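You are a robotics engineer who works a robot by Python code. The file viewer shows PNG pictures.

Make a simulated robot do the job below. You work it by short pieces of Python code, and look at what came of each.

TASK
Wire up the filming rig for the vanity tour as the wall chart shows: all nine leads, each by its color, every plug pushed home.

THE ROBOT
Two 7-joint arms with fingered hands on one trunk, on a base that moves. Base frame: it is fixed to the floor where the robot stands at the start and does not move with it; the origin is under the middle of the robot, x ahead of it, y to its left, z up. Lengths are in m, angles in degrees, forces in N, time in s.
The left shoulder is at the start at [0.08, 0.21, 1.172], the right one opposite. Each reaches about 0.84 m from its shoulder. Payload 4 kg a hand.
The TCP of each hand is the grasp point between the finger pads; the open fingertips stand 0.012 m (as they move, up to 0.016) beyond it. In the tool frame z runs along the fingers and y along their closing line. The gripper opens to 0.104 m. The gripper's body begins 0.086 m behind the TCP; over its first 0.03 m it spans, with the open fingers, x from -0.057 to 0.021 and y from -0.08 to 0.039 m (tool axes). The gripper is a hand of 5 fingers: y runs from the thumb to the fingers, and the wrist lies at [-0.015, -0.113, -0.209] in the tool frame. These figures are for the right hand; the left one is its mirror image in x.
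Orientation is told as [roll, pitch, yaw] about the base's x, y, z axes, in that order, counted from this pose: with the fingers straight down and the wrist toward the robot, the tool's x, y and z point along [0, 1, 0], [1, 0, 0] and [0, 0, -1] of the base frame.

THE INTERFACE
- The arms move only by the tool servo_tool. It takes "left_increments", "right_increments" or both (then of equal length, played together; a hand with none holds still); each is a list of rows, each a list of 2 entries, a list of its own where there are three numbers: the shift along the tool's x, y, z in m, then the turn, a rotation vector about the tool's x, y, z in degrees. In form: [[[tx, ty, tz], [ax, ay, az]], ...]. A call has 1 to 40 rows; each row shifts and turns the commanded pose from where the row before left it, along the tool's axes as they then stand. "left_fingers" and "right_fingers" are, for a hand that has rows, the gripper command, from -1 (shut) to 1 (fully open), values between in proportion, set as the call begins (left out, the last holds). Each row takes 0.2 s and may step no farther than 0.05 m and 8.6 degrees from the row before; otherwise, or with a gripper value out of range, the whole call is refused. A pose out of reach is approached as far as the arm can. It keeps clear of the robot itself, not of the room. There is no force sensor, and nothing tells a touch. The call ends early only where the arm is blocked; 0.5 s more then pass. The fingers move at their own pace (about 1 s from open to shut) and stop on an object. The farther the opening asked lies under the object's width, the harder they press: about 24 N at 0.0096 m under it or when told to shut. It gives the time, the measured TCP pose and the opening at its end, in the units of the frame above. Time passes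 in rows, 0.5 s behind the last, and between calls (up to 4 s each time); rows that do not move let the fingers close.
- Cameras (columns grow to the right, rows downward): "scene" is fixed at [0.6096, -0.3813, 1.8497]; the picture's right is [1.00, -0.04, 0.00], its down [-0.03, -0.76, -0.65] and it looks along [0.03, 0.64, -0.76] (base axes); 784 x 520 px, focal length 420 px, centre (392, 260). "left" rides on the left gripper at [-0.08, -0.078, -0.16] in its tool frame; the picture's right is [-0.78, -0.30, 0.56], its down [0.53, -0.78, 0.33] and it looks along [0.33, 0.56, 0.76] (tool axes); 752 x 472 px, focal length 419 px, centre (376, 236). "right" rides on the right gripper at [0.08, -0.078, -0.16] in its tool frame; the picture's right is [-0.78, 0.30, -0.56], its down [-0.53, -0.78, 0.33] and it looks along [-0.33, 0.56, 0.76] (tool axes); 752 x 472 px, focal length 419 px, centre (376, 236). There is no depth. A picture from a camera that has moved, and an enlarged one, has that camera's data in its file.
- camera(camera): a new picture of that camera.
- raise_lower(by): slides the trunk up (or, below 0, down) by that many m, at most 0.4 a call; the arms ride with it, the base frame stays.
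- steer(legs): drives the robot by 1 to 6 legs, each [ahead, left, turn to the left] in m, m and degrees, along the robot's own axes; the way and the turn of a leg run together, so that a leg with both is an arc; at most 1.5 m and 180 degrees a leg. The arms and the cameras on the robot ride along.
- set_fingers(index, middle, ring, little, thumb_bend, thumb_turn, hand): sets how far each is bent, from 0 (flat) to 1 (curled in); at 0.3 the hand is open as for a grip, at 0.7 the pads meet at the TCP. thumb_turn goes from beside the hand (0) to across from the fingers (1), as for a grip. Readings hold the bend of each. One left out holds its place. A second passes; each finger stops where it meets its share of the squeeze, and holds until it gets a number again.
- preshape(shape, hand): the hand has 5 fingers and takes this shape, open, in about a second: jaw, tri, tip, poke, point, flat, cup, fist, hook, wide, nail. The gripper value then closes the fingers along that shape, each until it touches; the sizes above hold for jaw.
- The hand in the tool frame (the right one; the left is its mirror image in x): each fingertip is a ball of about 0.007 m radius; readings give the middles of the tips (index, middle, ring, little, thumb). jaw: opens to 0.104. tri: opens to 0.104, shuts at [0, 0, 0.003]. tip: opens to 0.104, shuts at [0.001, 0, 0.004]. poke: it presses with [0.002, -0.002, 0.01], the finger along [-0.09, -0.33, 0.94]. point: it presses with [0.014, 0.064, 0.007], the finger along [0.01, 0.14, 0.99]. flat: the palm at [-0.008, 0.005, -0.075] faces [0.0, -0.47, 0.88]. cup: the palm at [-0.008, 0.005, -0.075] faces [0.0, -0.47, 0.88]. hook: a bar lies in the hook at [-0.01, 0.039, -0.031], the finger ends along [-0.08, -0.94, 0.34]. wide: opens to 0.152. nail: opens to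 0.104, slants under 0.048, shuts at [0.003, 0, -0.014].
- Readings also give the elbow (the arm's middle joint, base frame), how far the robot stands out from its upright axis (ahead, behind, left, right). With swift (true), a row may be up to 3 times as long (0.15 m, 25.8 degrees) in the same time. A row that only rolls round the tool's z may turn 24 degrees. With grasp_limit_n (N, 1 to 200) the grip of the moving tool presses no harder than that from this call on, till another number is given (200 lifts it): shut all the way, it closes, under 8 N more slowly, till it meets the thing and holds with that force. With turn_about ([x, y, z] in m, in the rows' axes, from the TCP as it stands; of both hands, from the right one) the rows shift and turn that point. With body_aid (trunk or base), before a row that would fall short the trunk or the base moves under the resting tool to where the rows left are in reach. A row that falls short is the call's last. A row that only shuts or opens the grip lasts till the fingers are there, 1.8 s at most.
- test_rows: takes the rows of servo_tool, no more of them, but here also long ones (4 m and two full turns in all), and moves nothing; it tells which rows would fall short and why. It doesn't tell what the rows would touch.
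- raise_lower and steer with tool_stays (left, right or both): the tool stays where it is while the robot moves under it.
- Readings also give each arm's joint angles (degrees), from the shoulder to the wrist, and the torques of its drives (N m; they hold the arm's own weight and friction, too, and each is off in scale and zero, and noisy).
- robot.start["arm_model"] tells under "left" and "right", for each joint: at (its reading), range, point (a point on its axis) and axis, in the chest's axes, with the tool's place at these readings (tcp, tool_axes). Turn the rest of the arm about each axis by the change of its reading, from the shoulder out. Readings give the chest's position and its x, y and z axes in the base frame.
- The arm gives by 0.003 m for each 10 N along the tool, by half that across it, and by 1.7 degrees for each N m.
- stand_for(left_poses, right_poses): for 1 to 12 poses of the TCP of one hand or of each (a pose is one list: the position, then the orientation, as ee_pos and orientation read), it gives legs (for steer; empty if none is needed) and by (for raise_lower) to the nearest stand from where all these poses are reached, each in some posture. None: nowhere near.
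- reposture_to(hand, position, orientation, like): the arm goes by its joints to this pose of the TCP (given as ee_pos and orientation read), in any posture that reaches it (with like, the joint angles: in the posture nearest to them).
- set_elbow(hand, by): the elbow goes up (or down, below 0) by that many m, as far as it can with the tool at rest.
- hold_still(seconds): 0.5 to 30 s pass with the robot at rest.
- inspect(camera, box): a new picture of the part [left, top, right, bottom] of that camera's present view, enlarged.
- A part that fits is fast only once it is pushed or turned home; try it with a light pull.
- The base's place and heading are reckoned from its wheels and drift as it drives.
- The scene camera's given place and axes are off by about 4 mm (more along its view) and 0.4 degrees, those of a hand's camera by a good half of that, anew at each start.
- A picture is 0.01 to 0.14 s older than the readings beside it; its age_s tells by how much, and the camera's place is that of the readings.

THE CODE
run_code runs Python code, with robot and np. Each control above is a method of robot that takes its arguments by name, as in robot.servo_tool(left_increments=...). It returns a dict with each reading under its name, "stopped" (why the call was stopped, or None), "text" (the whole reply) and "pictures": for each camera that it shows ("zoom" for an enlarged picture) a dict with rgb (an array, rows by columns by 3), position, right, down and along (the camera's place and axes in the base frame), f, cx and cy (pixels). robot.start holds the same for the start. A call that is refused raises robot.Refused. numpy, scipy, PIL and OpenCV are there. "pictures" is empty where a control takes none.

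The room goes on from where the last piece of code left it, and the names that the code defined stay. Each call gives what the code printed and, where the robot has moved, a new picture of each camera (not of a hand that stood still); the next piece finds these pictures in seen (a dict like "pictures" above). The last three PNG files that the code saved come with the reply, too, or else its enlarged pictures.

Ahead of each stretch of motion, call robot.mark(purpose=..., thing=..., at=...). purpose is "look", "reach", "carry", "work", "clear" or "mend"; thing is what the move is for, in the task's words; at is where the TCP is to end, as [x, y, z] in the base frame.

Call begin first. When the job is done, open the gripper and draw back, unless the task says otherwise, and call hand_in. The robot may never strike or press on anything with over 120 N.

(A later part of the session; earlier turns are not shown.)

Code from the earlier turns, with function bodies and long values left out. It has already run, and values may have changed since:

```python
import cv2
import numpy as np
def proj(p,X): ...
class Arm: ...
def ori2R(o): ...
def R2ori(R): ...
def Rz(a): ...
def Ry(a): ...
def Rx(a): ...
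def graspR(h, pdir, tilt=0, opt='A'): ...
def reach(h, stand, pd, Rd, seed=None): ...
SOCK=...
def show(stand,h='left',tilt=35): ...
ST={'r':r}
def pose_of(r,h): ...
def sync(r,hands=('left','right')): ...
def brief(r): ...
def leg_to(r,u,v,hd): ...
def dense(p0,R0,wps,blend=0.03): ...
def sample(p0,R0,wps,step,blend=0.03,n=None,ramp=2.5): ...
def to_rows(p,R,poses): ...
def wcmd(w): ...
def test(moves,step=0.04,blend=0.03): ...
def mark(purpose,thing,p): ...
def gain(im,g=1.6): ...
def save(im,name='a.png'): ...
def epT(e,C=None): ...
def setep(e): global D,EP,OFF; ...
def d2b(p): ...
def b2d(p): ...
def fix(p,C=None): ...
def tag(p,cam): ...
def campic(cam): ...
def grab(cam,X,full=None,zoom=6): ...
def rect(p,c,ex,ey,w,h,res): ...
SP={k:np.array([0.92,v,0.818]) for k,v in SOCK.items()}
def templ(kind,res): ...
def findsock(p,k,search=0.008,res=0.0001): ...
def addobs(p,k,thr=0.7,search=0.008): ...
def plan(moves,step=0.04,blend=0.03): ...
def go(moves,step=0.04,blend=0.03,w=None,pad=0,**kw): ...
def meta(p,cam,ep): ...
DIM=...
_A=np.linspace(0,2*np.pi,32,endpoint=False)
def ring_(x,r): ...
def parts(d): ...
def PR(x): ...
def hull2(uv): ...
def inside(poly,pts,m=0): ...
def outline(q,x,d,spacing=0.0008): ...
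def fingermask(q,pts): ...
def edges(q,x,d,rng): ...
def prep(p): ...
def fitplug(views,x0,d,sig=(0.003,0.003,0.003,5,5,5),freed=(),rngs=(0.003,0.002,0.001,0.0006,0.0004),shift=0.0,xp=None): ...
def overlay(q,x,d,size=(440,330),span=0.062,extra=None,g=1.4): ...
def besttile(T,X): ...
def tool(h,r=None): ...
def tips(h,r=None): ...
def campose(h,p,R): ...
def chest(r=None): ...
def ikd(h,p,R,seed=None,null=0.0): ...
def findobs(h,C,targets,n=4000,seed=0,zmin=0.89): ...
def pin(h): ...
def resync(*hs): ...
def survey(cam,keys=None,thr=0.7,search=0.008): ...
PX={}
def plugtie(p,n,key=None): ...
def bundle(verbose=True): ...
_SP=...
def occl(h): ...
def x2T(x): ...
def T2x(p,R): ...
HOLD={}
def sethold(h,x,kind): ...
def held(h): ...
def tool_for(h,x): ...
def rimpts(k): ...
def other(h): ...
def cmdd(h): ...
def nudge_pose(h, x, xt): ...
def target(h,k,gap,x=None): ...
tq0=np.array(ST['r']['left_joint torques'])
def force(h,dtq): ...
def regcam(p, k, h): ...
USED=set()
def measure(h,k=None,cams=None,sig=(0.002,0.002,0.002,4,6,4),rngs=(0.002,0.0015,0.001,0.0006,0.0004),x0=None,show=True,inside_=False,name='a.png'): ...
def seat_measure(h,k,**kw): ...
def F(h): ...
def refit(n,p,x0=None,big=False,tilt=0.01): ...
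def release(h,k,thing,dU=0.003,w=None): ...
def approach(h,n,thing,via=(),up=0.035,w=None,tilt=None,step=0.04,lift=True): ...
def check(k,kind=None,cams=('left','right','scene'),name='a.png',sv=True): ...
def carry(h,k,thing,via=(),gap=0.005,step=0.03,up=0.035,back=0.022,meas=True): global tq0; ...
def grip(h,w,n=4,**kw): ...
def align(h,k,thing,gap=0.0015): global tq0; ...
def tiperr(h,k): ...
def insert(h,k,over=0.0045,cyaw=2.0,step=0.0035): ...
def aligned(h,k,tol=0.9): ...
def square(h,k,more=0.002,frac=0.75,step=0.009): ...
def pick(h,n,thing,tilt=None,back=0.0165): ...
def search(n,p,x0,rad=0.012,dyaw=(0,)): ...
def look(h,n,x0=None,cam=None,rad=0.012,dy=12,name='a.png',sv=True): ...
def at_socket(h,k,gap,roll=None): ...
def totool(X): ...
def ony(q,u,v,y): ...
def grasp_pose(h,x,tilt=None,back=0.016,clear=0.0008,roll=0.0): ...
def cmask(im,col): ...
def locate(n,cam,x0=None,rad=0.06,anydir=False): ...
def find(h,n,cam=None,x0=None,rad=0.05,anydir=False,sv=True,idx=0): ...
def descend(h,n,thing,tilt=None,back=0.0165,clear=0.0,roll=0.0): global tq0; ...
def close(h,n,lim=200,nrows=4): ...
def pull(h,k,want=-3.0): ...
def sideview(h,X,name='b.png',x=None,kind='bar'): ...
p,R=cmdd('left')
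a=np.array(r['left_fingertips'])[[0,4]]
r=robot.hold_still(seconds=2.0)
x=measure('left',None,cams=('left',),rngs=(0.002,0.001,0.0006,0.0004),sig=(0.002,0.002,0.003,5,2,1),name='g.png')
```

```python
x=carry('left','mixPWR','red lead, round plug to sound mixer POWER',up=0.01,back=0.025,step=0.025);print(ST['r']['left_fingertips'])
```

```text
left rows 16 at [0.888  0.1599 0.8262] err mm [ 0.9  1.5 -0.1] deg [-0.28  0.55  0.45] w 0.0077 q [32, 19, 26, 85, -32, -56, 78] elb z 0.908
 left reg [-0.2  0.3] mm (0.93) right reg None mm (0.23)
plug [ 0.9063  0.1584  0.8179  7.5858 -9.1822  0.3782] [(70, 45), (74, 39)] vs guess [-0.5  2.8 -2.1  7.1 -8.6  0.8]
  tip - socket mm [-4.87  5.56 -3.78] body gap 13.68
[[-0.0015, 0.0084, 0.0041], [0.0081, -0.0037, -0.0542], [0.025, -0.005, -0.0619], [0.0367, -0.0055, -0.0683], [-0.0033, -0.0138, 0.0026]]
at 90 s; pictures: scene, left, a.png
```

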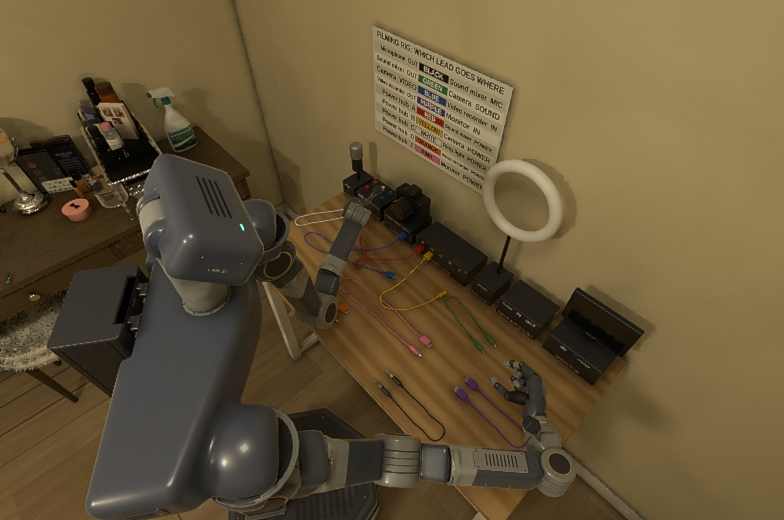

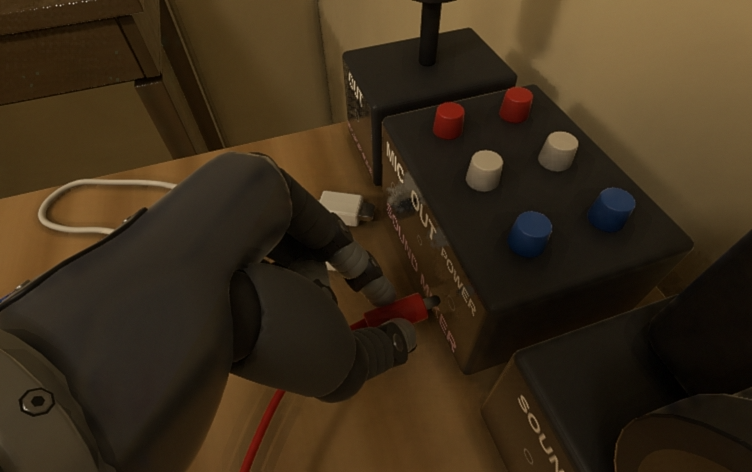

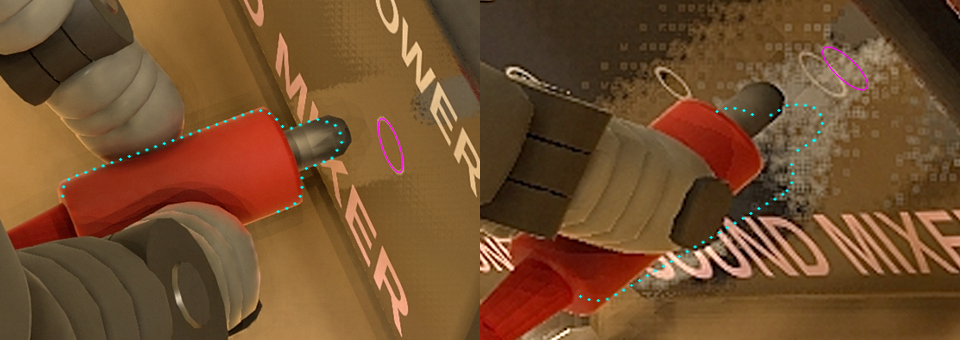

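```python
def regcam(p,k,h,full=None):
    c=p['cam'];full=full or campic(c);ds=[]
    for kk in sorted([a for a in SOCK if a not in USED],key=lambda a:abs(SOCK[a]-SOCK[k]))[:7]:
        g=grab(c,SP[kk],full)
        if g is None:continue
        off,sc,_=findsock(g,kk,0.005 if c==h else 0.014)
        if sc>0.72:
            q=fix(g);ds.append((proj(q,SP[kk]+off)-proj(q,SP[kk]))/q['f'])
            if kk==k:return ds[-1]
        if len(ds)>=2 or (ds and abs(SOCK[kk]-SOCK[k])>0.13):break
    return np.mean(ds,0) if ds else None
def measure(h,k=None,cams=None,sig=(0.002,0.002,0.002,4,6,4),rngs=(0.002,0.0015,0.001,0.0006,0.0004),x0=None,show=True,inside_=False,name='a.png'):
    x0=held(h) if x0 is None else x0;kind=HOLD[h][2];d=dict(DIM[kind]);vs=[];msg=''
    for c in cams or(h,other(h)):
        full=campic(c);p=grab(c,x0[:3]+PR(x0)@[(d['tl']-d['L'])/2+0.005,0,0],full,(3.6 if kind=='big' else 4.4) if c==h else 6)
        if p is None:continue
        p['occ']=occl(h)
        if k:
            q=fix(p);duv=regcam(p,k,h,full)
            if duv is not None:p['cx']+=duv[0]*p['f'];p['cy']+=duv[1]*p['f']
            msg+=' %s reg %s mm'%(c,None if duv is None else (duv*np.linalg.norm(SP[k]-q['position'])*1000).round(1))
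            if inside_: p['occ']=p['occ']+[SP[k]+np.array([[a,b,cc] for a in(-0.0003,0.035) for b in(-0.009,0.009) for cc in(-0.004,0.004)])]
        vs.append(p)
    x,_,info,qq=fitplug(vs,x0,d,sig=sig,rngs=rngs,shift=0.00008)
    sethold(h,x,kind);ST['x']=x;ST['qq']=qq;ST['info']=info
    s=msg+'\nplug '+str(x.round(4))+' '+str(info)+' vs guess '+str(np.r_[(x-x0)[:3]*1000,(x-x0)[3:]].round(1))
    if k:
        tip=x[:3]+PR(x)@[d['tl'],0,0];s+='\n  tip - socket mm '+str(((tip-SP[k])*1000).round(2))+' body gap '+str(round((SP[k][0]-x[0])*1000,2))
    print(s)
    if show: save(np.hstack([overlay(q,x,d,(480,340),0.08 if kind=='big' else 0.062,[rimpts(k)] if k else None,1.7) for q in qq]),name)
    return x
x=measure('left','mixPWR',x0=np.r_[0.9065,0.157,0.821,6,0,0],rngs=(0.003,0.002,0.0015,0.001,0.0006,0.0004));print(tips('left')[[0,4]])
```

```text
left reg [-0.2  0.3] mm right reg [-3.3  0.9] mm
plug [0.9062 0.1568 0.8213 2.8989 1.1704 0.8835] [(75, 63), (68, 66)] vs guess [-0.3 -0.2  0.3 -3.1  1.2  0.9]
  tip - socket mm [-4.82  3.28  1.22] body gap 13.81
[[0.8919 0.1683 0.8241]
 [0.8918 0.146  0.8254]]
at 90 s; pictures: a.png
```

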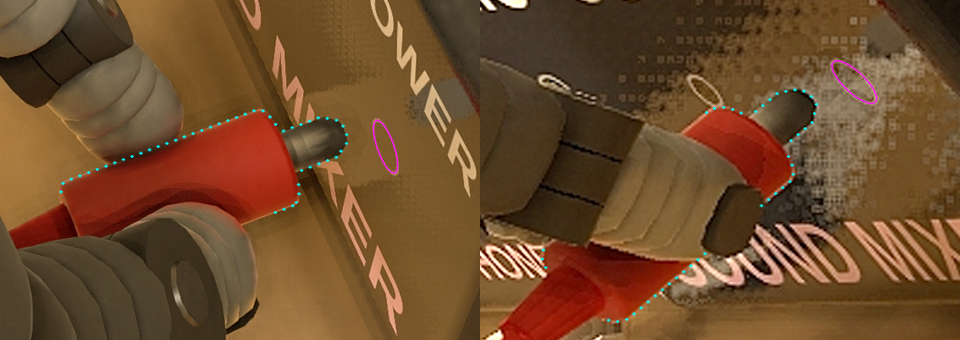

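```python
x=align('left','mixPWR','red lead, round plug into sound mixer POWER')
if aligned('left','mixPWR',1.0): x=insert('left','mixPWR',over=0.002,cyaw=1.0);print(ST['r']['left_fingertips'])
```

```text
left rows 2 at [0.8918 0.1552 0.8252] err mm [ 1.  -1.3 -0.4] deg [-0.07  0.28  0.19] w 0.0077 q [34, 20, 26, 84, -30, -55, 73] elb z 0.9064
 left reg [0.3 1.5] mm right reg [-3.2  0.8] mm
plug [ 0.9098  0.1537  0.8196 -0.0639  0.1781  1.987 ] [(76, 66), (63, 62)] vs guess [ 0.2  2.5 -0.4  0.2 -0.1  0.9]
  tip - socket mm [-1.16 -0.33 -0.65] body gap 10.16
left rows 7 at [0.902  0.1552 0.8271] err mm [-0.9 -1.2  0.7] deg [-0.07  0.2   0.23] w 0.0 q [33, 22, 26, 82, -32, -56, 75] elb z 0.908
F [ 0.1 -0.1 -0.5]
 left reg [0.2 1. ] mm right reg [-3.   0.9] mm
plug [0.9173 0.1538 0.8212 4.5344 0.0461 1.771 ] [(49, 22), (38, 19)] vs guess [-2.2 -0.2  0.9  4.5  0.  -0.2]
  tip - socket mm [6.25 0.46 0.95] body gap 2.72
[[-0.0023, 0.0037, 0.0033], [0.0079, -0.0039, -0.0488], [0.0248, -0.0073, -0.0573], [0.0356, -0.008, -0.0635], [-0.0001, -0.0091, 0.0032]]
at 93 s; pictures: scene, left, a.png, b.png
```

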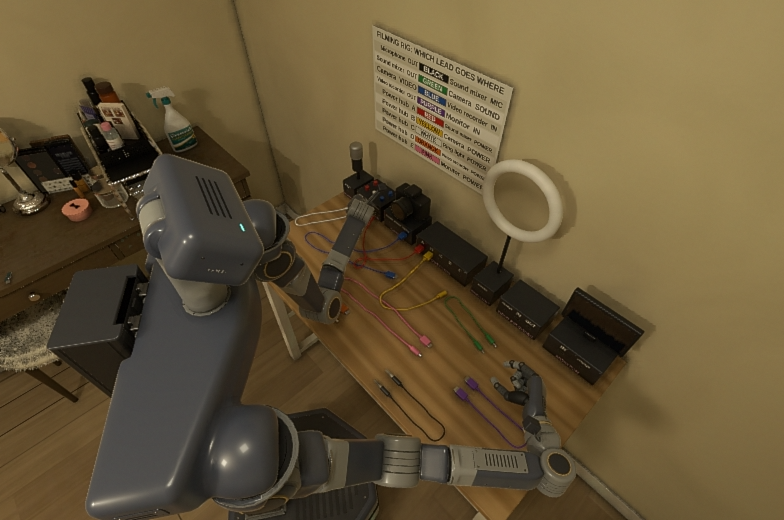

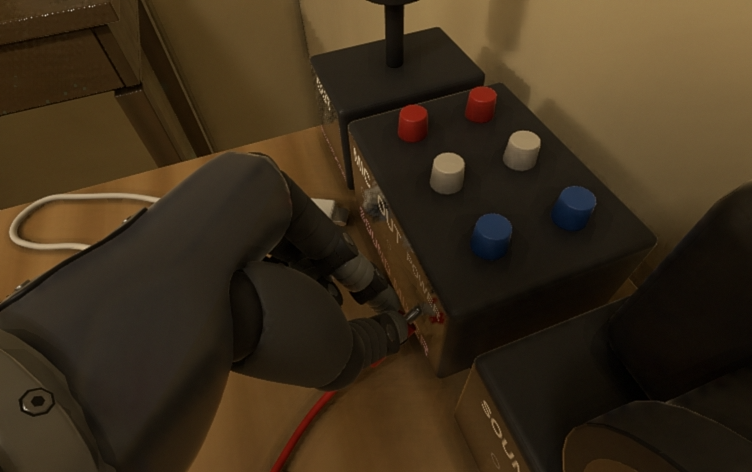

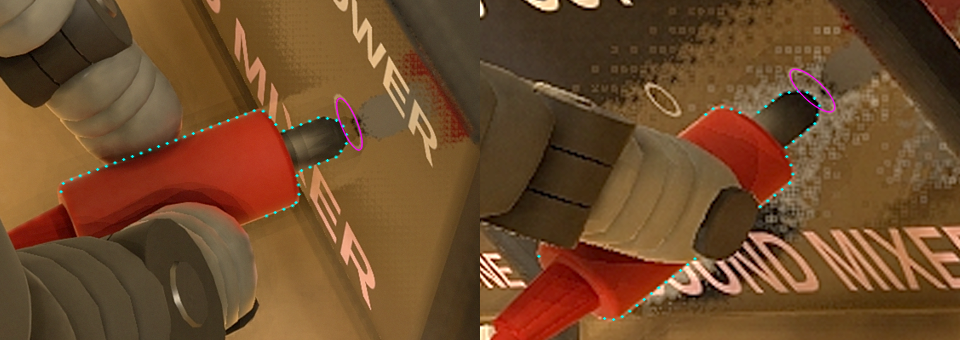

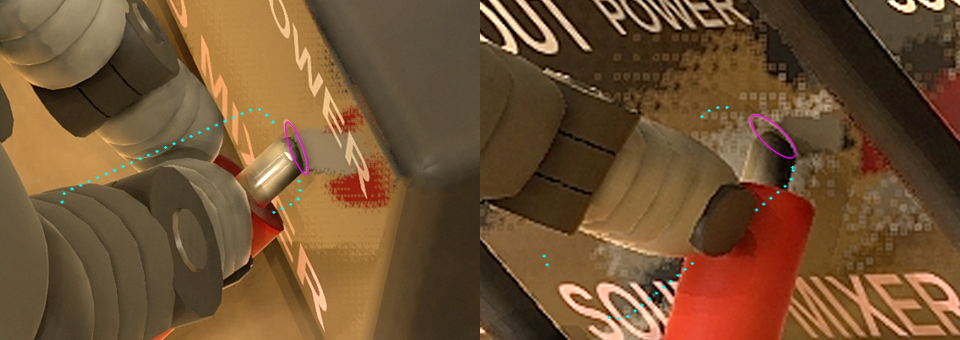

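```python
p=grab('right',[0.89,0.14,0.805],None,5);pl_=grab('left',[0.9,0.14,0.805],None,3)
save(np.hstack([gain(pl_['rgb'],1.5),gain(p['rgb'],1.5)]));print(robot.camera(camera='left')['text'])
```

```text
taken
at 93 s; pictures: a.png
```

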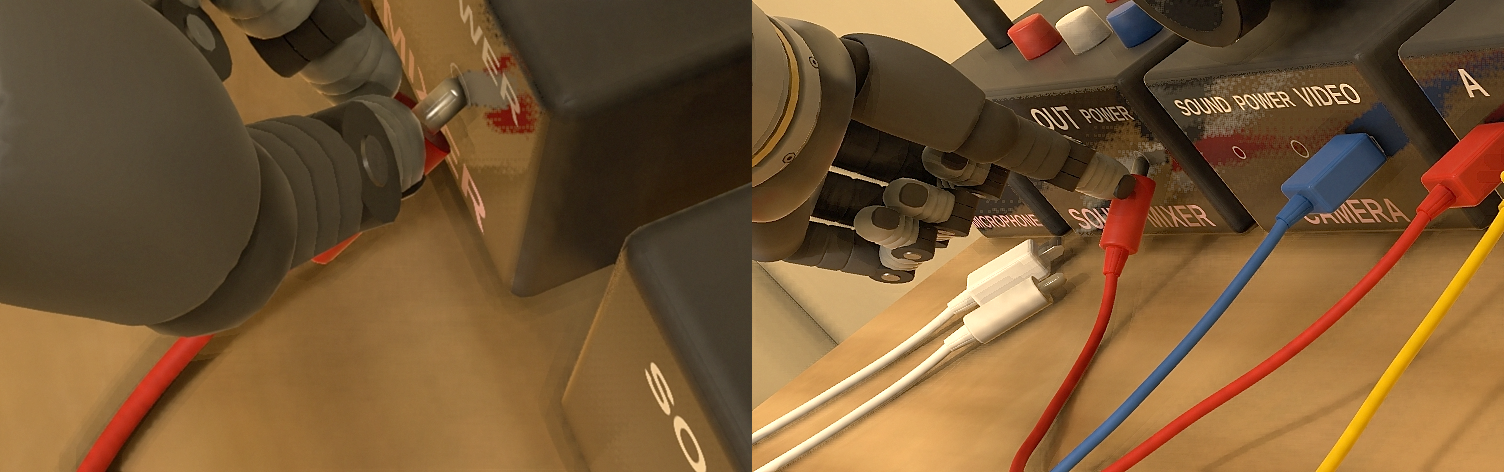

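```python
for pit in (40,55):
    x0=np.r_[0,0,0,15,pit,0.];x0[:3]=SP['mixPWR']+[0.001,0,0]-PR(x0)@[0.009,0,0]
    x=measure('left','mixPWR',x0=x0,sig=(0.002,0.002,0.002,15,15,1),rngs=(0.004,0.003,0.002,0.001,0.0006,0.0004),name='a%d.png'%pit)
print(tips('left')[[0,4]], x[:3]+PR(x)@[-0.016,0,0])
```

```text
left reg [0.2 1. ] mm right reg [-3.   0.9] mm
plug [ 0.9131  0.1527  0.8154 12.2824 30.274  -0.1353] [(37, 31), (86, 79)] vs guess [-1.2  0.5  0.9 -2.7 -9.7 -0.1]
  tip - socket mm [ 0.69  0.37 -0.32] body gap 6.91
 left reg [0.2 0.9] mm right reg [-3.   0.9] mm
plug [  0.9157   0.1548   0.8129 -18.7099  68.5279  -0.0773] [(32, 21), (93, 53)] vs guess [ -0.3   2.2  -0.  -33.7  13.5  -0.1]
  tip - socket mm [-1.15 -0.23  0.99] body gap 4.27
[[0.906  0.1587 0.8258]
 [0.9033 0.1461 0.8241]] [0.9102 0.1567 0.798 ]
at 93 s; pictures: a40.png, a55.png
```

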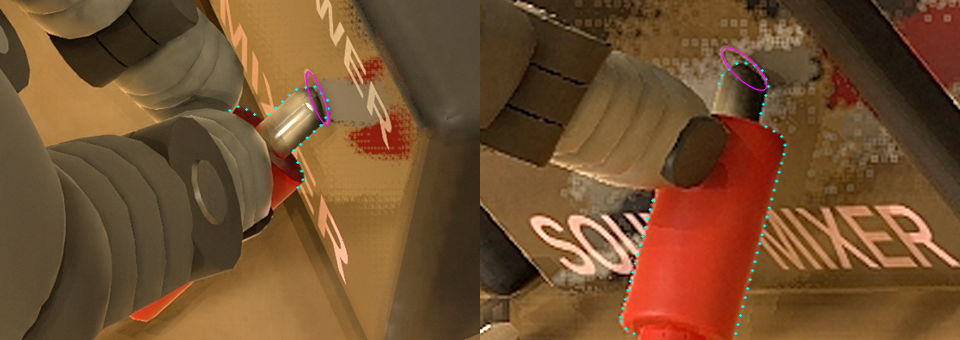

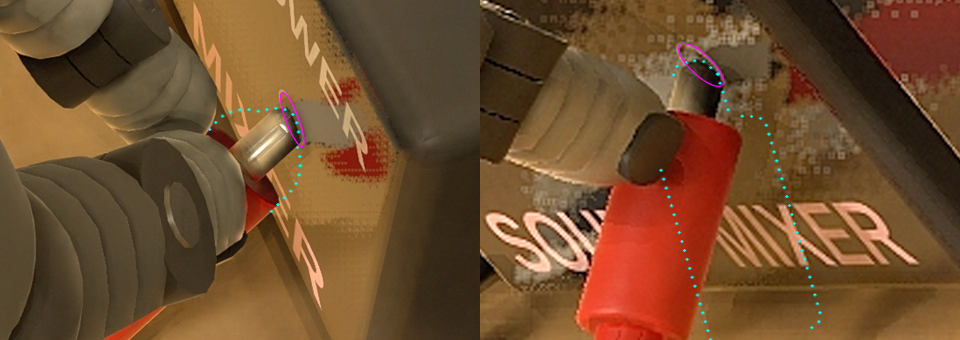

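```python
xh=np.r_[0.9131,0.1527,0.8154,12.3,30.3,0]
c=xh[:3]+PR(xh)@[-0.017,0,-0.0005];Rh=Rz(8)@Rx(2)@graspR('left',0,52);ph=c-Rh@np.array([-0.0015,-0.002,0.0036])
print(c,ph,ikd('left',ph,Rh))
mark('mend','red lead, round plug',ph);resync('left');p,R=tool('left')
r=go({'left':[(p+[-0.001,0,0.002],R)]},w={'left':0.025},pad=2)
x=measure('left','mixPWR',x0=xh,sig=(0.002,0.002,0.002,15,15,1),rngs=(0.003,0.002,0.001,0.0006,0.0004))
```

```text
[0.899  0.1496 0.8064] [0.895  0.151  0.8075] (array([ 25.4097,  12.8031,  27.9435,  79.1127, -50.6154, -41.9651, 115.9452]), np.float64(2.4601090680734503e-06), array([ 0.4585, -0.0957,  0.8983]), array([0.7389, 0.0104, 0.9204]))
left rows 1 at [0.9027 0.1558 0.829 ] err mm [ 1.7  0.6 -0.1] deg [ 0.  0. -0.] w 0.0235 q [33, 22, 26, 82, -32, -56, 75] elb z 0.908
 left reg [ 0.2 -0.3] mm right reg [-3.1  0.8] mm
plug [ 0.9127  0.1498  0.8165 30.8167 23.1261 -0.1663] [(58, 50), (73, 73)] vs guess [-0.4 -2.9  1.1 18.5 -7.2 -0.2]
  tip - socket mm [-0.15  0.02 -0.27] body gap 7.25
at 94 s; pictures: scene, left, a.png
```

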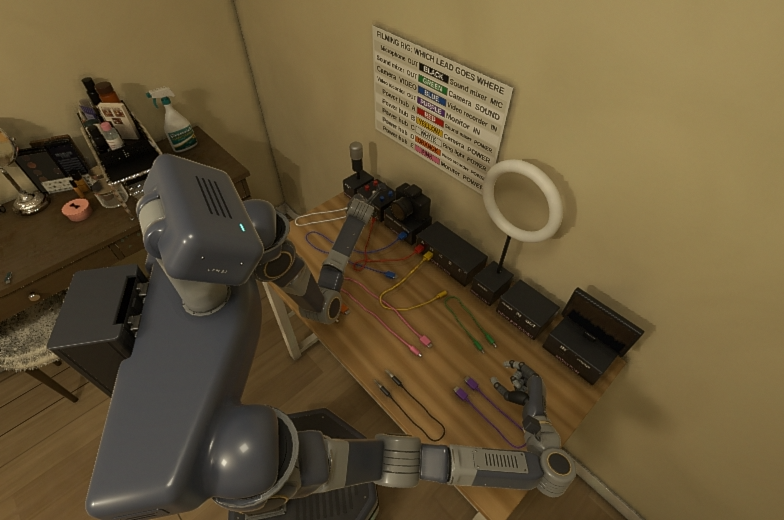

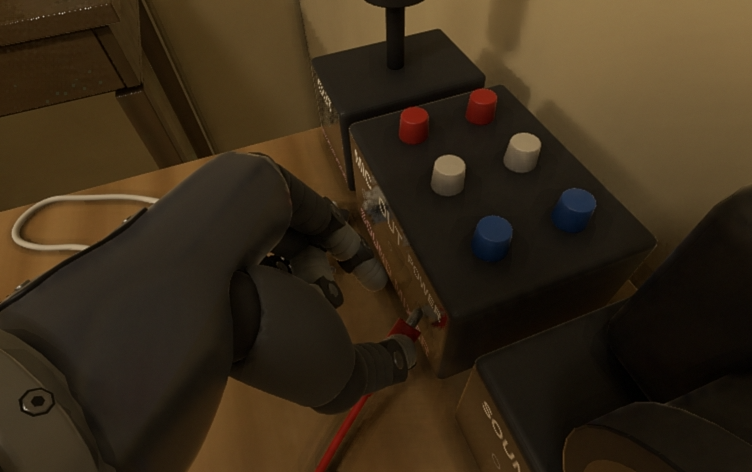

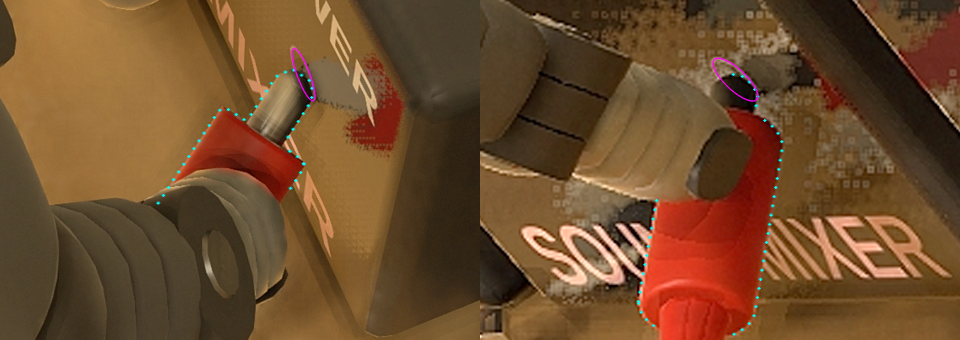

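```python
xh=x.copy();c=xh[:3]+PR(xh)@[-0.018,0,-0.0005];Rh=Rz(27)@Rx(2)@graspR('left',0,49);ph=c-Rh@np.array([-0.001,-0.001,0.0038])
mark('mend','red lead, round plug',ph);resync('left')
r=go({'left':[(ph+[-0.002,0,0.02],Rh),(ph,Rh)]},step=0.02,blend=0.004,pad=1)
x=measure('left','mixPWR',x0=xh,sig=(0.002,0.002,0.002,15,15,1),rngs=(0.003,0.002,0.001,0.0006,0.0004))
def tips_in_plug(h,x): return ((tips(h)[[0,4]]-x[:3])@PR(x)*1000).round(1)
print(tips_in_plug('left',x))
```

```text
left rows 13 at [0.8947 0.1413 0.81  ] err mm [-0.5  0.6 -0.7] deg [-0.09 -0.05 -0.06] w 0.0238 q [22, 22, 25, 70, -65, -65, 134] elb z 0.9088
 left reg [1.  1.7] mm right reg [-3.1  0.8] mm
plug [ 0.9125  0.1495  0.8175 29.5776 26.1932  0.396 ] [(109, 100), (31, 30)] vs guess [-0.2 -0.3  1.1 -1.2  3.1  0.6]
  tip - socket mm [-0.45 -0.53  1.24] body gap 7.47
[[-17.9  20.2  -2. ]
 [-21.1 -19.3  -1. ]]
at 97 s; pictures: scene, left, a.png
```

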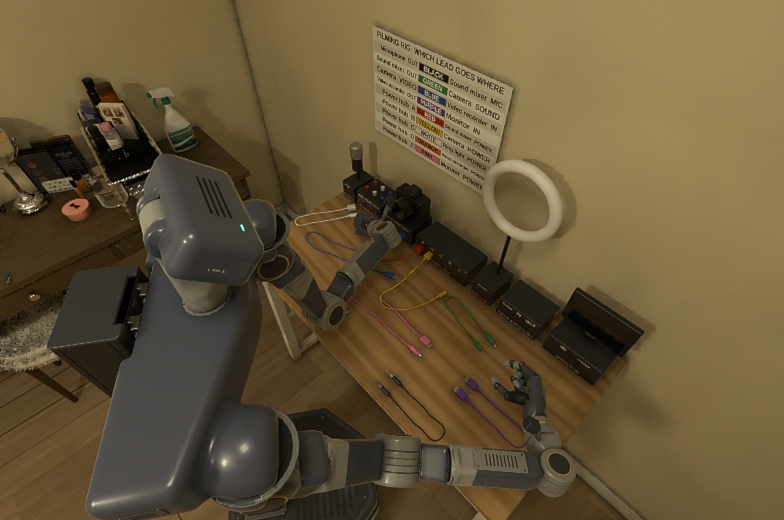

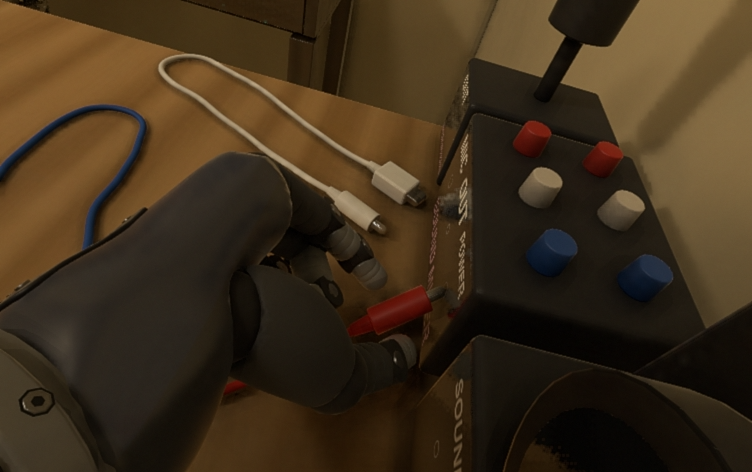

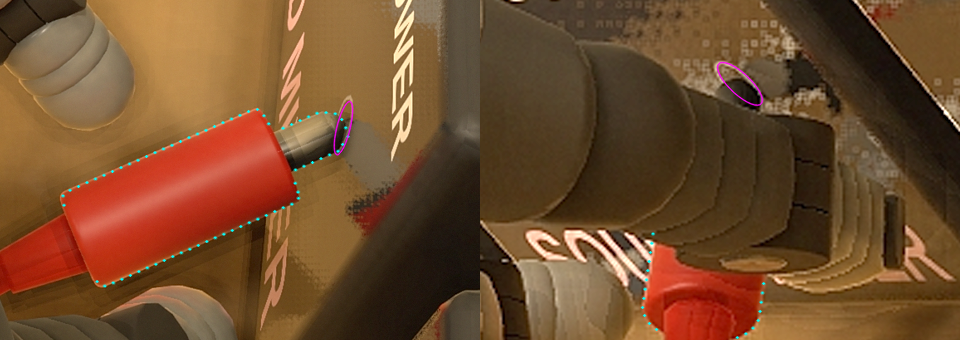

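```python
r=grip('left',0.0,5,grasp_limit_n=12);print(r['left_fingertips'])
x=measure('left','mixPWR',x0=x,sig=(0.002,0.002,0.002,15,15,1),rngs=(0.003,0.002,0.001,0.0006,0.0004));print(tips_in_plug('left',x))
```

```text
left width 0.0 tips [[0.8991, 0.1471, 0.8112], [0.8987, 0.1376, 0.8073]] None
[[-0.0053, 0.0035, 0.0042], [0.009, -0.0039, -0.0562], [0.0256, -0.0056, -0.0632], [0.036, -0.007, -0.0689], [0.0005, -0.0049, 0.0031]]
 left reg [1.  1.2] mm right reg [-3.3  0.9] mm
plug [ 0.9124  0.1495  0.8171 27.7732 28.8399  0.2632] [(86, 35), (11, 9)] vs guess [-0.1 -0.  -0.4 -1.8  2.6 -0.1]
  tip - socket mm [-0.6  -0.85  1.17] body gap 7.57
[[-14.2   4.1   1. ]
 [-20.2  -4.1  -0.1]]
at 99 s; pictures: scene, left, a.png
```

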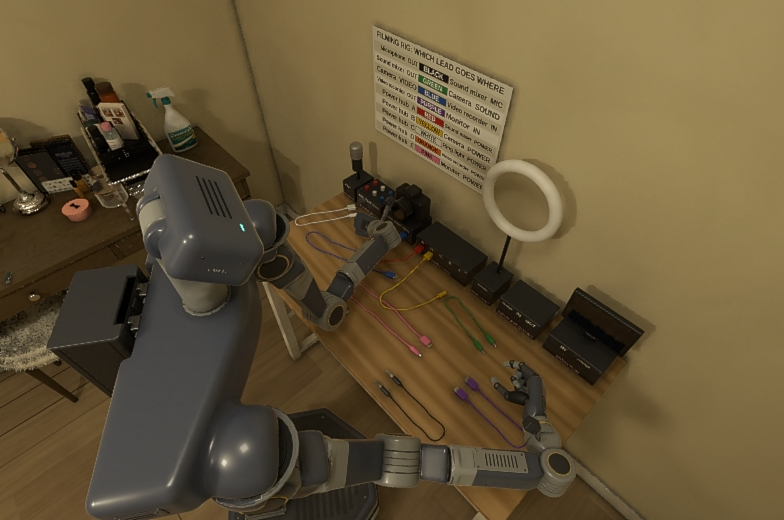

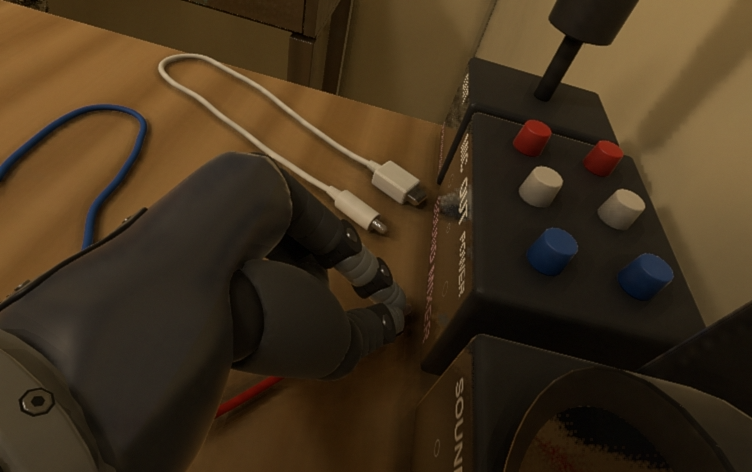

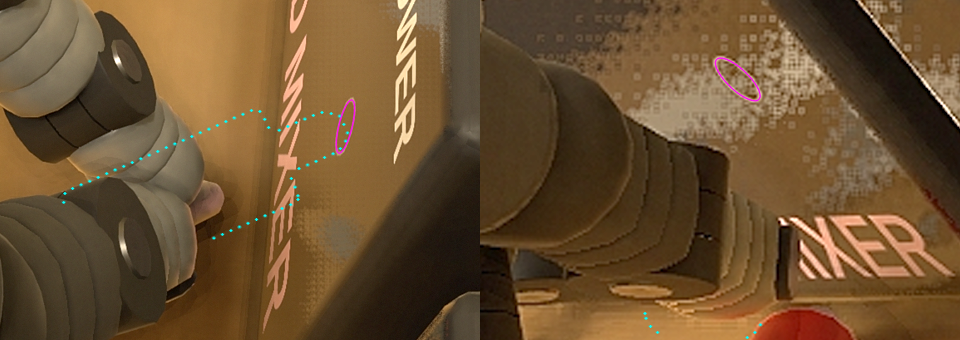

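```python
HOLD.pop('left',None)
NT=22
mark('mend','red lead, round plug',[0.885,0.14,0.78]);resync('left');p,R=tool('left')
r=go({'left':[(p+[-0.012,0.003,0.018],R),([0.868,0.142,0.835],graspR('left',10,NT))]},step=0.03)
r=robot.preshape(shape='nail',hand='left');ST['r']=r
r=grip('left',0.024,4,grasp_limit_n=200);print(r['left_fingertips'],r['left_bend'])
im=find('left','redB',x0=[0.9,0.145,0,25,0,0],rad=0.03,sv=False)
save(np.hstack([im,look('left','redB',cam='right',rad=0.008,sv=False)]))
```

```text
left rows 9 at [0.869  0.1419 0.8361] err mm [ 1.  -0.1  1.1] deg [-0.05  0.3   0.24] w 0.0 q [27, 29, 28, 81, -46, -78, 83] elb z 0.9218
left width 0.0248 tips [[0.8618, 0.1591, 0.8504], [0.8685, 0.122, 0.8507]] None
[[-0.002, 0.0183, -0.0147], [0.0093, -0.0041, -0.0471], [0.0241, -0.0068, -0.055], [0.0357, -0.0079, -0.0608], [-0.0021, -0.0194, -0.015]] [0.71, 0.93, 0.95, 0.96, 0.5, 1.0]
redB left blobs [([0.894, 0.145], 44, 377)]
redB left [ 0.9051  0.1547 42.8351] [(107, 102)] shift [0.8 0.2] -0.8
redB right [ 0.9041  0.1605 42.7723] [(75, 75)] shift [-1.   5.9] -0.1
at 105 s; pictures: scene, left, a.png
```

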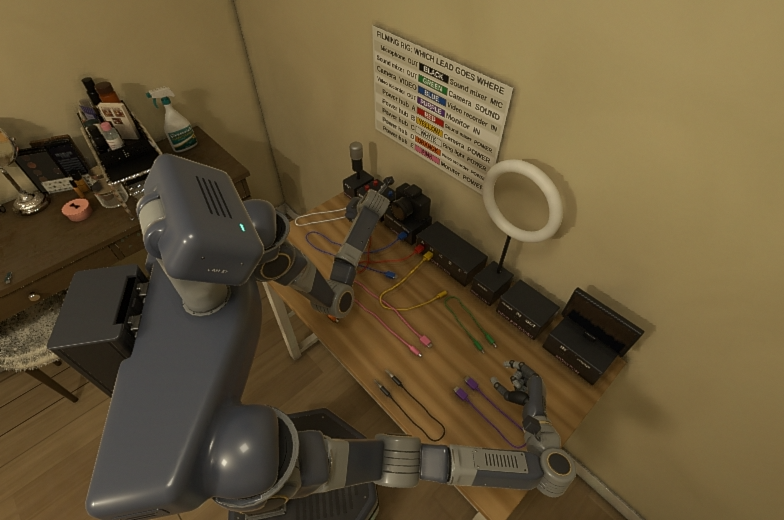

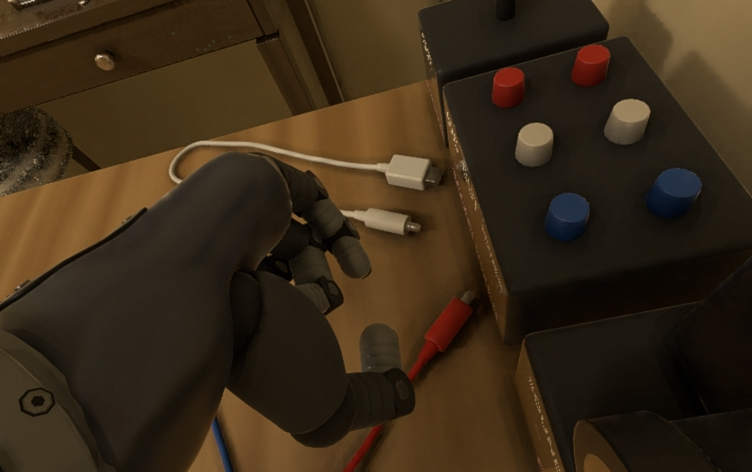

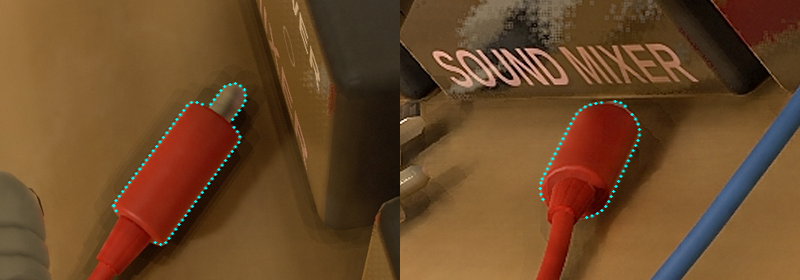

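```python
im=look('left','redB',[0.9051,0.1547,0,42.8,0,0],rad=0.003,dy=4,sv=False)
p=grab('right',[0.93,0.06,0.95],None,3.5);ps=grab('scene',[0.95,0.06,0.93],None,6)
def grid(p,pts):
    q=fix(p);im=gain(p['rgb'],1.7).copy()
    for L_ in pts: cv2.polylines(im,[np.round(proj(q,np.array(L_))).astype(np.int32)],True,(0,255,255),1,cv2.LINE_AA)
    return im[:472,:752]
box=lambda u0,u1,v0,v1,z:[[u0,v0,z],[u1,v0,z],[u1,v1,z],[u0,v1,z]]
cp=campose('left',*tool('left'));cb=[cp['position']+a*0.016*cp['right']+b*0.016*cp['down'] for a,b in((1,1),(1,-1),(-1,-1),(-1,1))]
L_=[box(0.965,1.005,-0.012,0.10,0.93),cb]
save(np.hstack([grid(p,L_),grid(ps,L_)]));print(cp['position'])
```

```text
redB left [ 0.9051  0.1547 42.8122] [(107, 102)] shift [ 0. -0.] 0.0
[0.8988 0.0679 1.0143]
at 105 s; pictures: a.png
```

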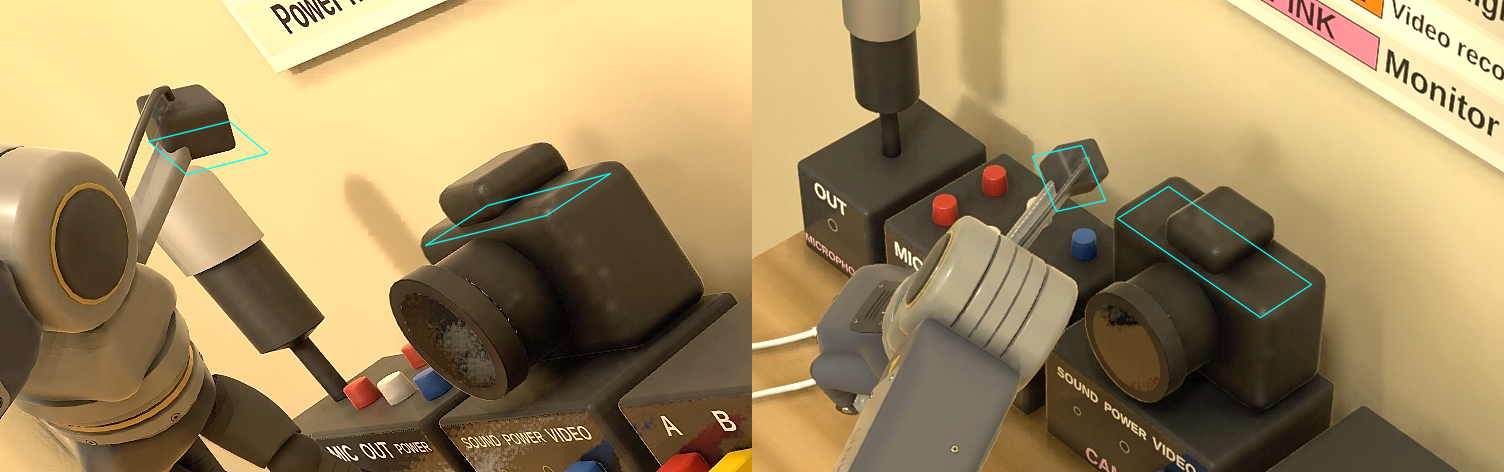

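```python
NPIN=np.array([-0.002,-0.0005,-0.0148])
def npin(h): return NPIN*np.array([1 if h=='left' else -1,1,1])
def ngrasp(h,x,tilt=None,back=0.016,z=0.7855,yaw=None):
    R=graspR(h,x[3] if yaw is None else yaw,NT if tilt is None else tilt);c=x[:3]+Rz(x[3])@np.array([-back,0,0]);c[2]=z
    return c-R@npin(h),R
def ndescend(h,n,thing,purpose='reach',**kw):
    global tq0
    pg,Rg=ngrasp(h,PX[n],**kw);resync(h);mark(purpose,thing,pg);p0,_=tool(h);tq0=np.array(ST['r'][h+'_joint torques'])
    r=go({h:[(np.r_[pg[:2],min(p0[2],pg[2]+0.024)],Rg),(pg,Rg)]},step=0.016,blend=0.008)
    print('tips',tips(h)[[0,4]].round(4).tolist(),'F',F(h),r[h+'_fingertips']);return r
r=ndescend('left','redB','red lead, round plug','mend',back=0.018,yaw=22)
def occl(h):
    p,R=tool(h);t=tips(h)[4]
    if ST['r'][h+'_shape']=='nail':
        ip=t+R@np.array([0,-0.019,-0.002]);return [np.vstack([t+0.0085*_SP,ip+0.0115*_SP]),np.vstack([ip+0.0115*_SP,ip+R@np.array([0,-0.012,-0.04])+0.014*_SP])]
    d=R@np.array([0,-0.45,-0.89])
    return [np.vstack([t+0.0088*_SP,t+0.018*d+0.0115*_SP]),np.vstack([t+0.018*d+0.0115*_SP,t+0.05*d+0.017*_SP])]
look('left','redB',rad=0.004,dy=4);sideview('left',PX['redB'][:3],x=PX['redB']);print(tips_in_plug('left',PX['redB']))
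```

```text
left rows 8 at [0.8941 0.1452 0.775 ] err mm [-1.  1.  4.] deg [ 0.21 -0.24  0.04] w 0.0243 q [29, 36, 28, 58, -55, -74, 105] elb z 0.9387
tips [[0.8848, 0.162, 0.7898], [0.8971, 0.126, 0.7908]] F [-1.6 -1.1 -2. ] [[-0.0034, 0.0191, -0.0145], [0.0093, -0.0041, -0.0471], [0.0241, -0.0068, -0.055], [0.035, -0.0081, -0.062], [-0.0019, -0.0189, -0.0163]]
redB left [ 0.9053  0.1556 42.5275] [(95, 90)] shift [0.2 1. ] -0.3
[[-10.8  18.6   3.3]
 [-26.  -16.3   4.3]]
at 107 s; pictures: scene, left, a.png, b.png
```

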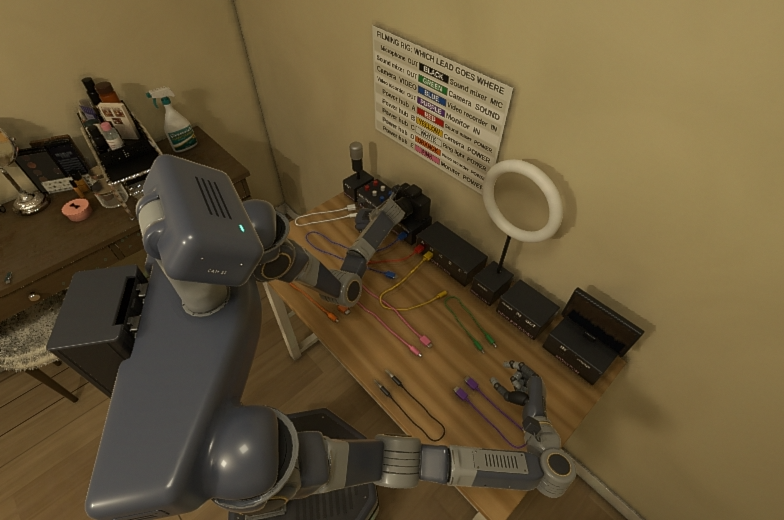

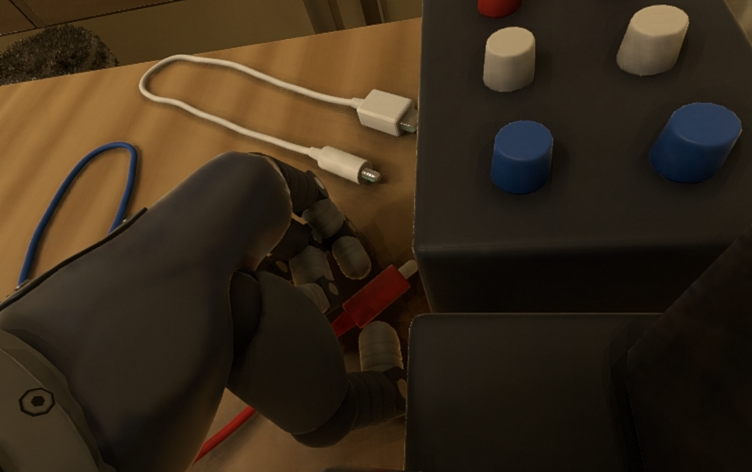

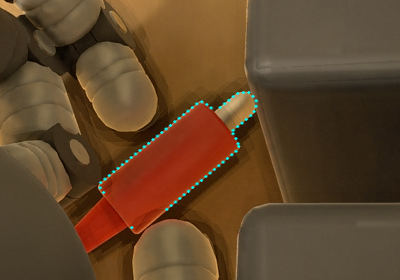

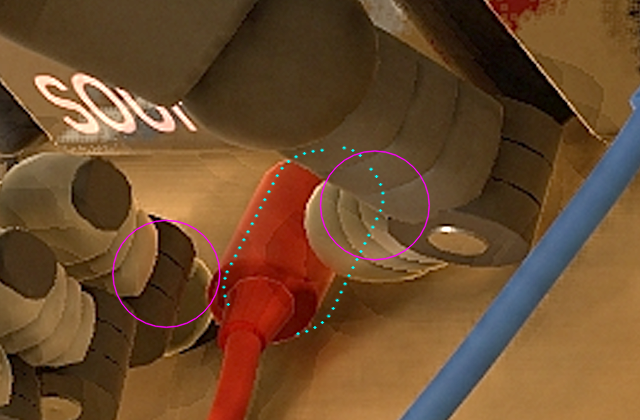

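```python
p,R=cmdd('left')
r=go({'left':[(p+[0.001,0.001,-0.0015],R)]},w={'left':0.0},pad=4,grasp_limit_n=6)
print(r['left_width'],r['left_fingertips'],r['left_bend'],F('left'))
sethold('left',PX['redB'],'bar')
x=measure('left',None,cams=('left',),x0=np.r_[0.906,0.152,0.787,30,0,0],rngs=(0.004,0.003,0.002,0.001,0.0006,0.0004),sig=(0.003,0.003,0.002,10,2,1),name='g.png');print(tips_in_plug('left',x))
sideview('left',x[:3],'b.png',x)
```

```text
left rows 1 at [0.8949 0.1477 0.7723] err mm [-1.2  2.4  2.8] deg [ 0.48 -0.13  0.04] w 0.0106 q [29, 36, 27, 58, -56, -74, 106] elb z 0.9391
0.0106 [[-0.0039, 0.011, -0.015], [0.0093, -0.0042, -0.0512], [0.0258, -0.007, -0.0596], [0.0356, -0.0082, -0.0658], [-0.0039, -0.0126, -0.0159]] [0.75, 0.96, 0.98, 0.99, 0.5, 1.0] [-1.8 -1.9 -4.3]

plug [ 0.9075  0.1542  0.7884 32.0005  1.236   0.326 ] [(89, 83)] vs guess [1.5 2.2 1.4 2.  1.2 0.3]
[[-14.3  12.2  -0.4]
 [-18.7 -10.9   0.5]]
at 109 s; pictures: scene, left, g.png, b.png
```

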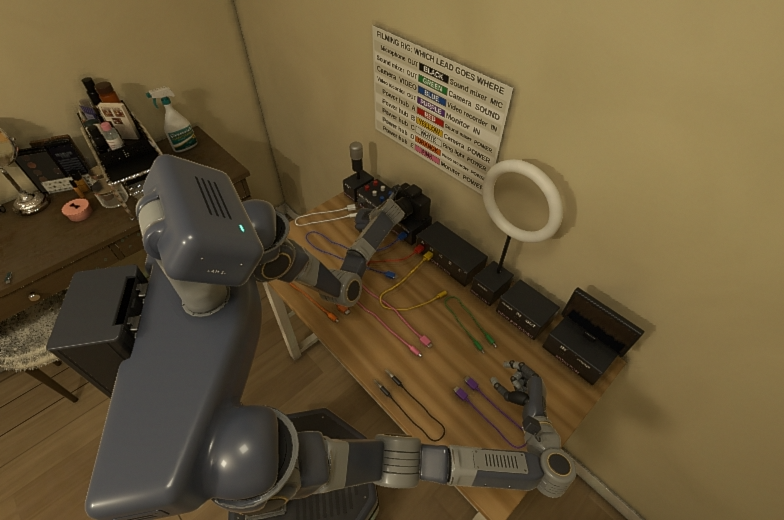

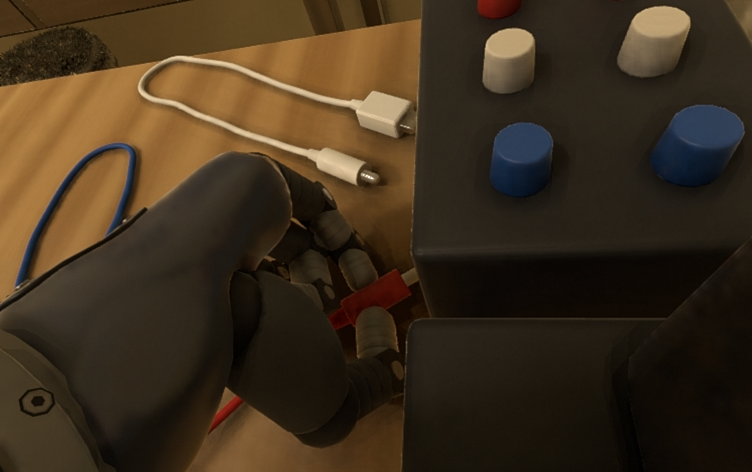

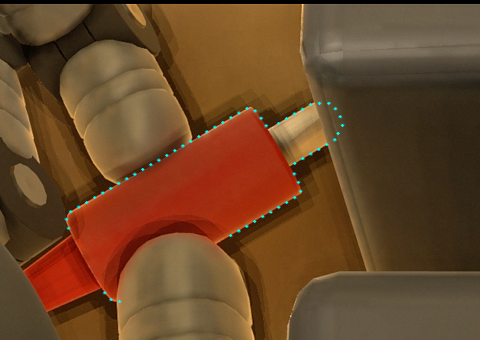

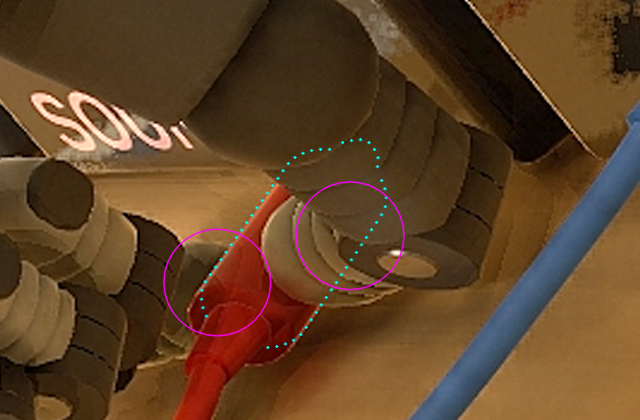

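```python
resync('left');p0,R0_=tool('left');pt,Rt=tool_for('left',at_socket('left','mixPWR',0.012));print(pt,R2ori(Rt))
mark('carry','red lead, round plug to sound mixer POWER',pt)
r=go({'left':[(p0+[-0.004,0,0.02],R0_),(pt-[0.006,0,0],Rt),(pt,Rt)]},step=0.016,blend=0.015,pad=1);tq0=np.array(r['left_joint torques'])
print(r['left_fingertips'])
x=measure('left','mixPWR',rngs=(0.004,0.003,0.002,0.001,0.0006,0.0004),sig=(0.003,0.003,0.003,8,8,1));print(tips_in_plug('left',x))
```

```text
[0.8846 0.1552 0.8045] [-21.0826  -0.1861  80.0301]
left rows 15 at [0.8861 0.153  0.7995] err mm [ 1.5 -2.2 -5. ] deg [-0.27  0.13  0.01] w 0.0091 q [34, 25, 28, 78, -30, -63, 61] elb z 0.9163
[[-0.0046, 0.0098, -0.0134], [0.0074, -0.0029, -0.0543], [0.0255, -0.0047, -0.0606], [0.0362, -0.0068, -0.0676], [-0.0034, -0.0136, -0.0149]]
 left reg [-0.1 -0.6] mm right reg [-3.   0.3] mm
plug [0.899  0.1529 0.8126 2.8507 0.839  0.3487] [(90, 84), (43, 39)] vs guess [-1.6  1.1 -2.7  2.8  1.   0.3]
  tip - socket mm [-12.01  -0.63  -7.55] body gap 21.0
[[-11.2  10.4   1.2]
 [-17.9 -12.1   2.4]]
at 112 s; pictures: scene, left, a.png
```

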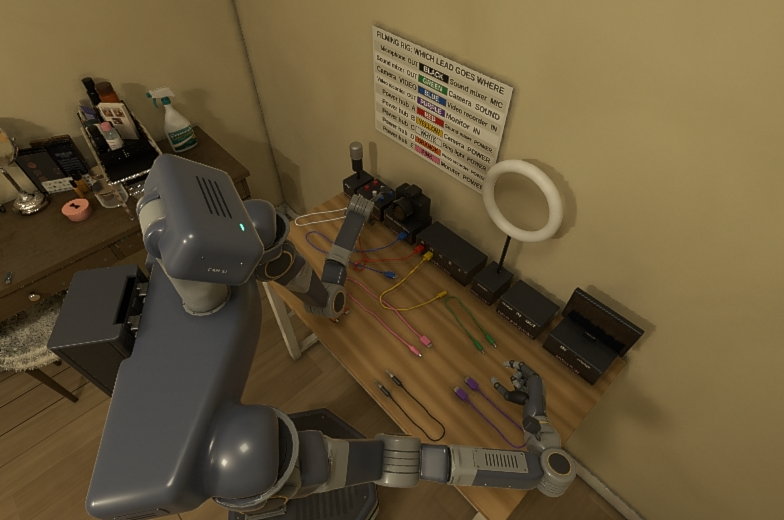

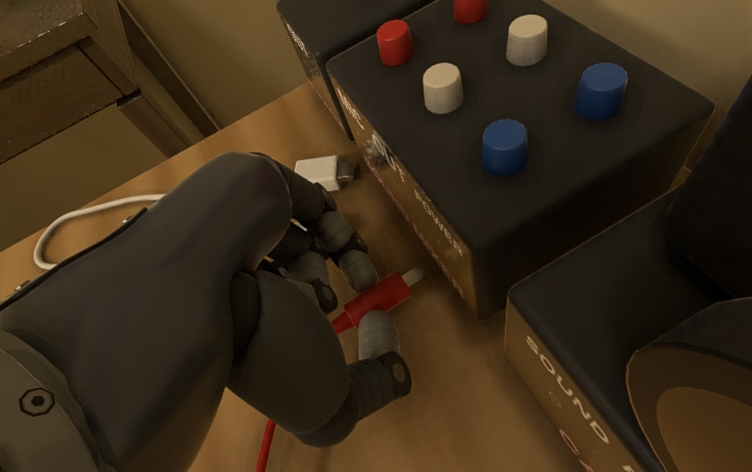

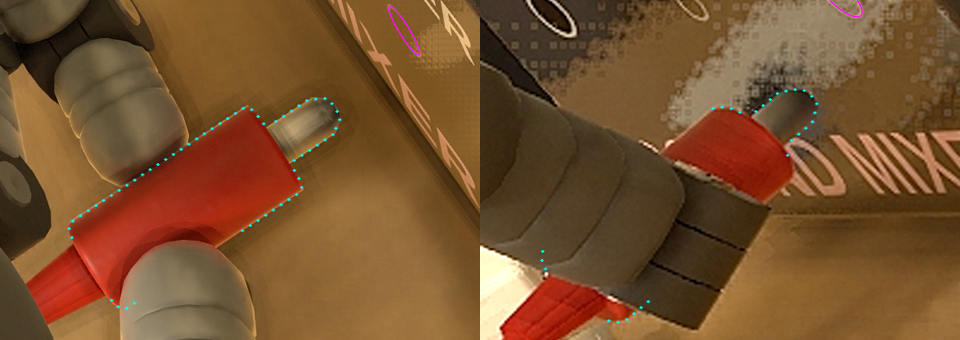

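```python
p,R=nudge_pose('left',x,target('left','mixPWR',0.004));mark('work','red lead, round plug into sound mixer POWER',p+[0.013,0,0])
r=go({'left':[(p,R)]},step=0.008,pad=2,w={'left':0.0},grasp_limit_n=14);tq0=np.array(r['left_joint torques']);print(r['left_fingertips'])
x=measure('left','mixPWR',rngs=(0.003,0.002,0.001,0.0006,0.0004),sig=(0.003,0.003,0.003,8,8,1));print(tips_in_plug('left',x))
```

```text
left rows 5 at [0.8943 0.1546 0.808 ] err mm [ 1.9 -2.3 -4.4] deg [-0.64 -0.1  -0.14] w 0.0076 q [36, 28, 28, 77, -28, -64, 56] elb z 0.9178
[[-0.0046, 0.0098, -0.0134], [0.0077, -0.0024, -0.0571], [0.0257, -0.0038, -0.0655], [0.0366, -0.0065, -0.0699], [-0.0034, -0.0136, -0.0149]]
 left reg [-0.5  0.5] mm right reg [-3.   0.5] mm
plug [ 0.9075  0.1539  0.8218 -3.2447  1.0927 -0.3686] [(91, 82), (46, 43)] vs guess [ 0.2 -0.1  0.9 -3.1  0.9 -0.3]
  tip - socket mm [-3.5  -0.65  1.72] body gap 12.48
[[-11.9   9.8   0.6]
 [-17.5 -12.9   1.8]]
at 114 s; pictures: scene, left, a.png
```

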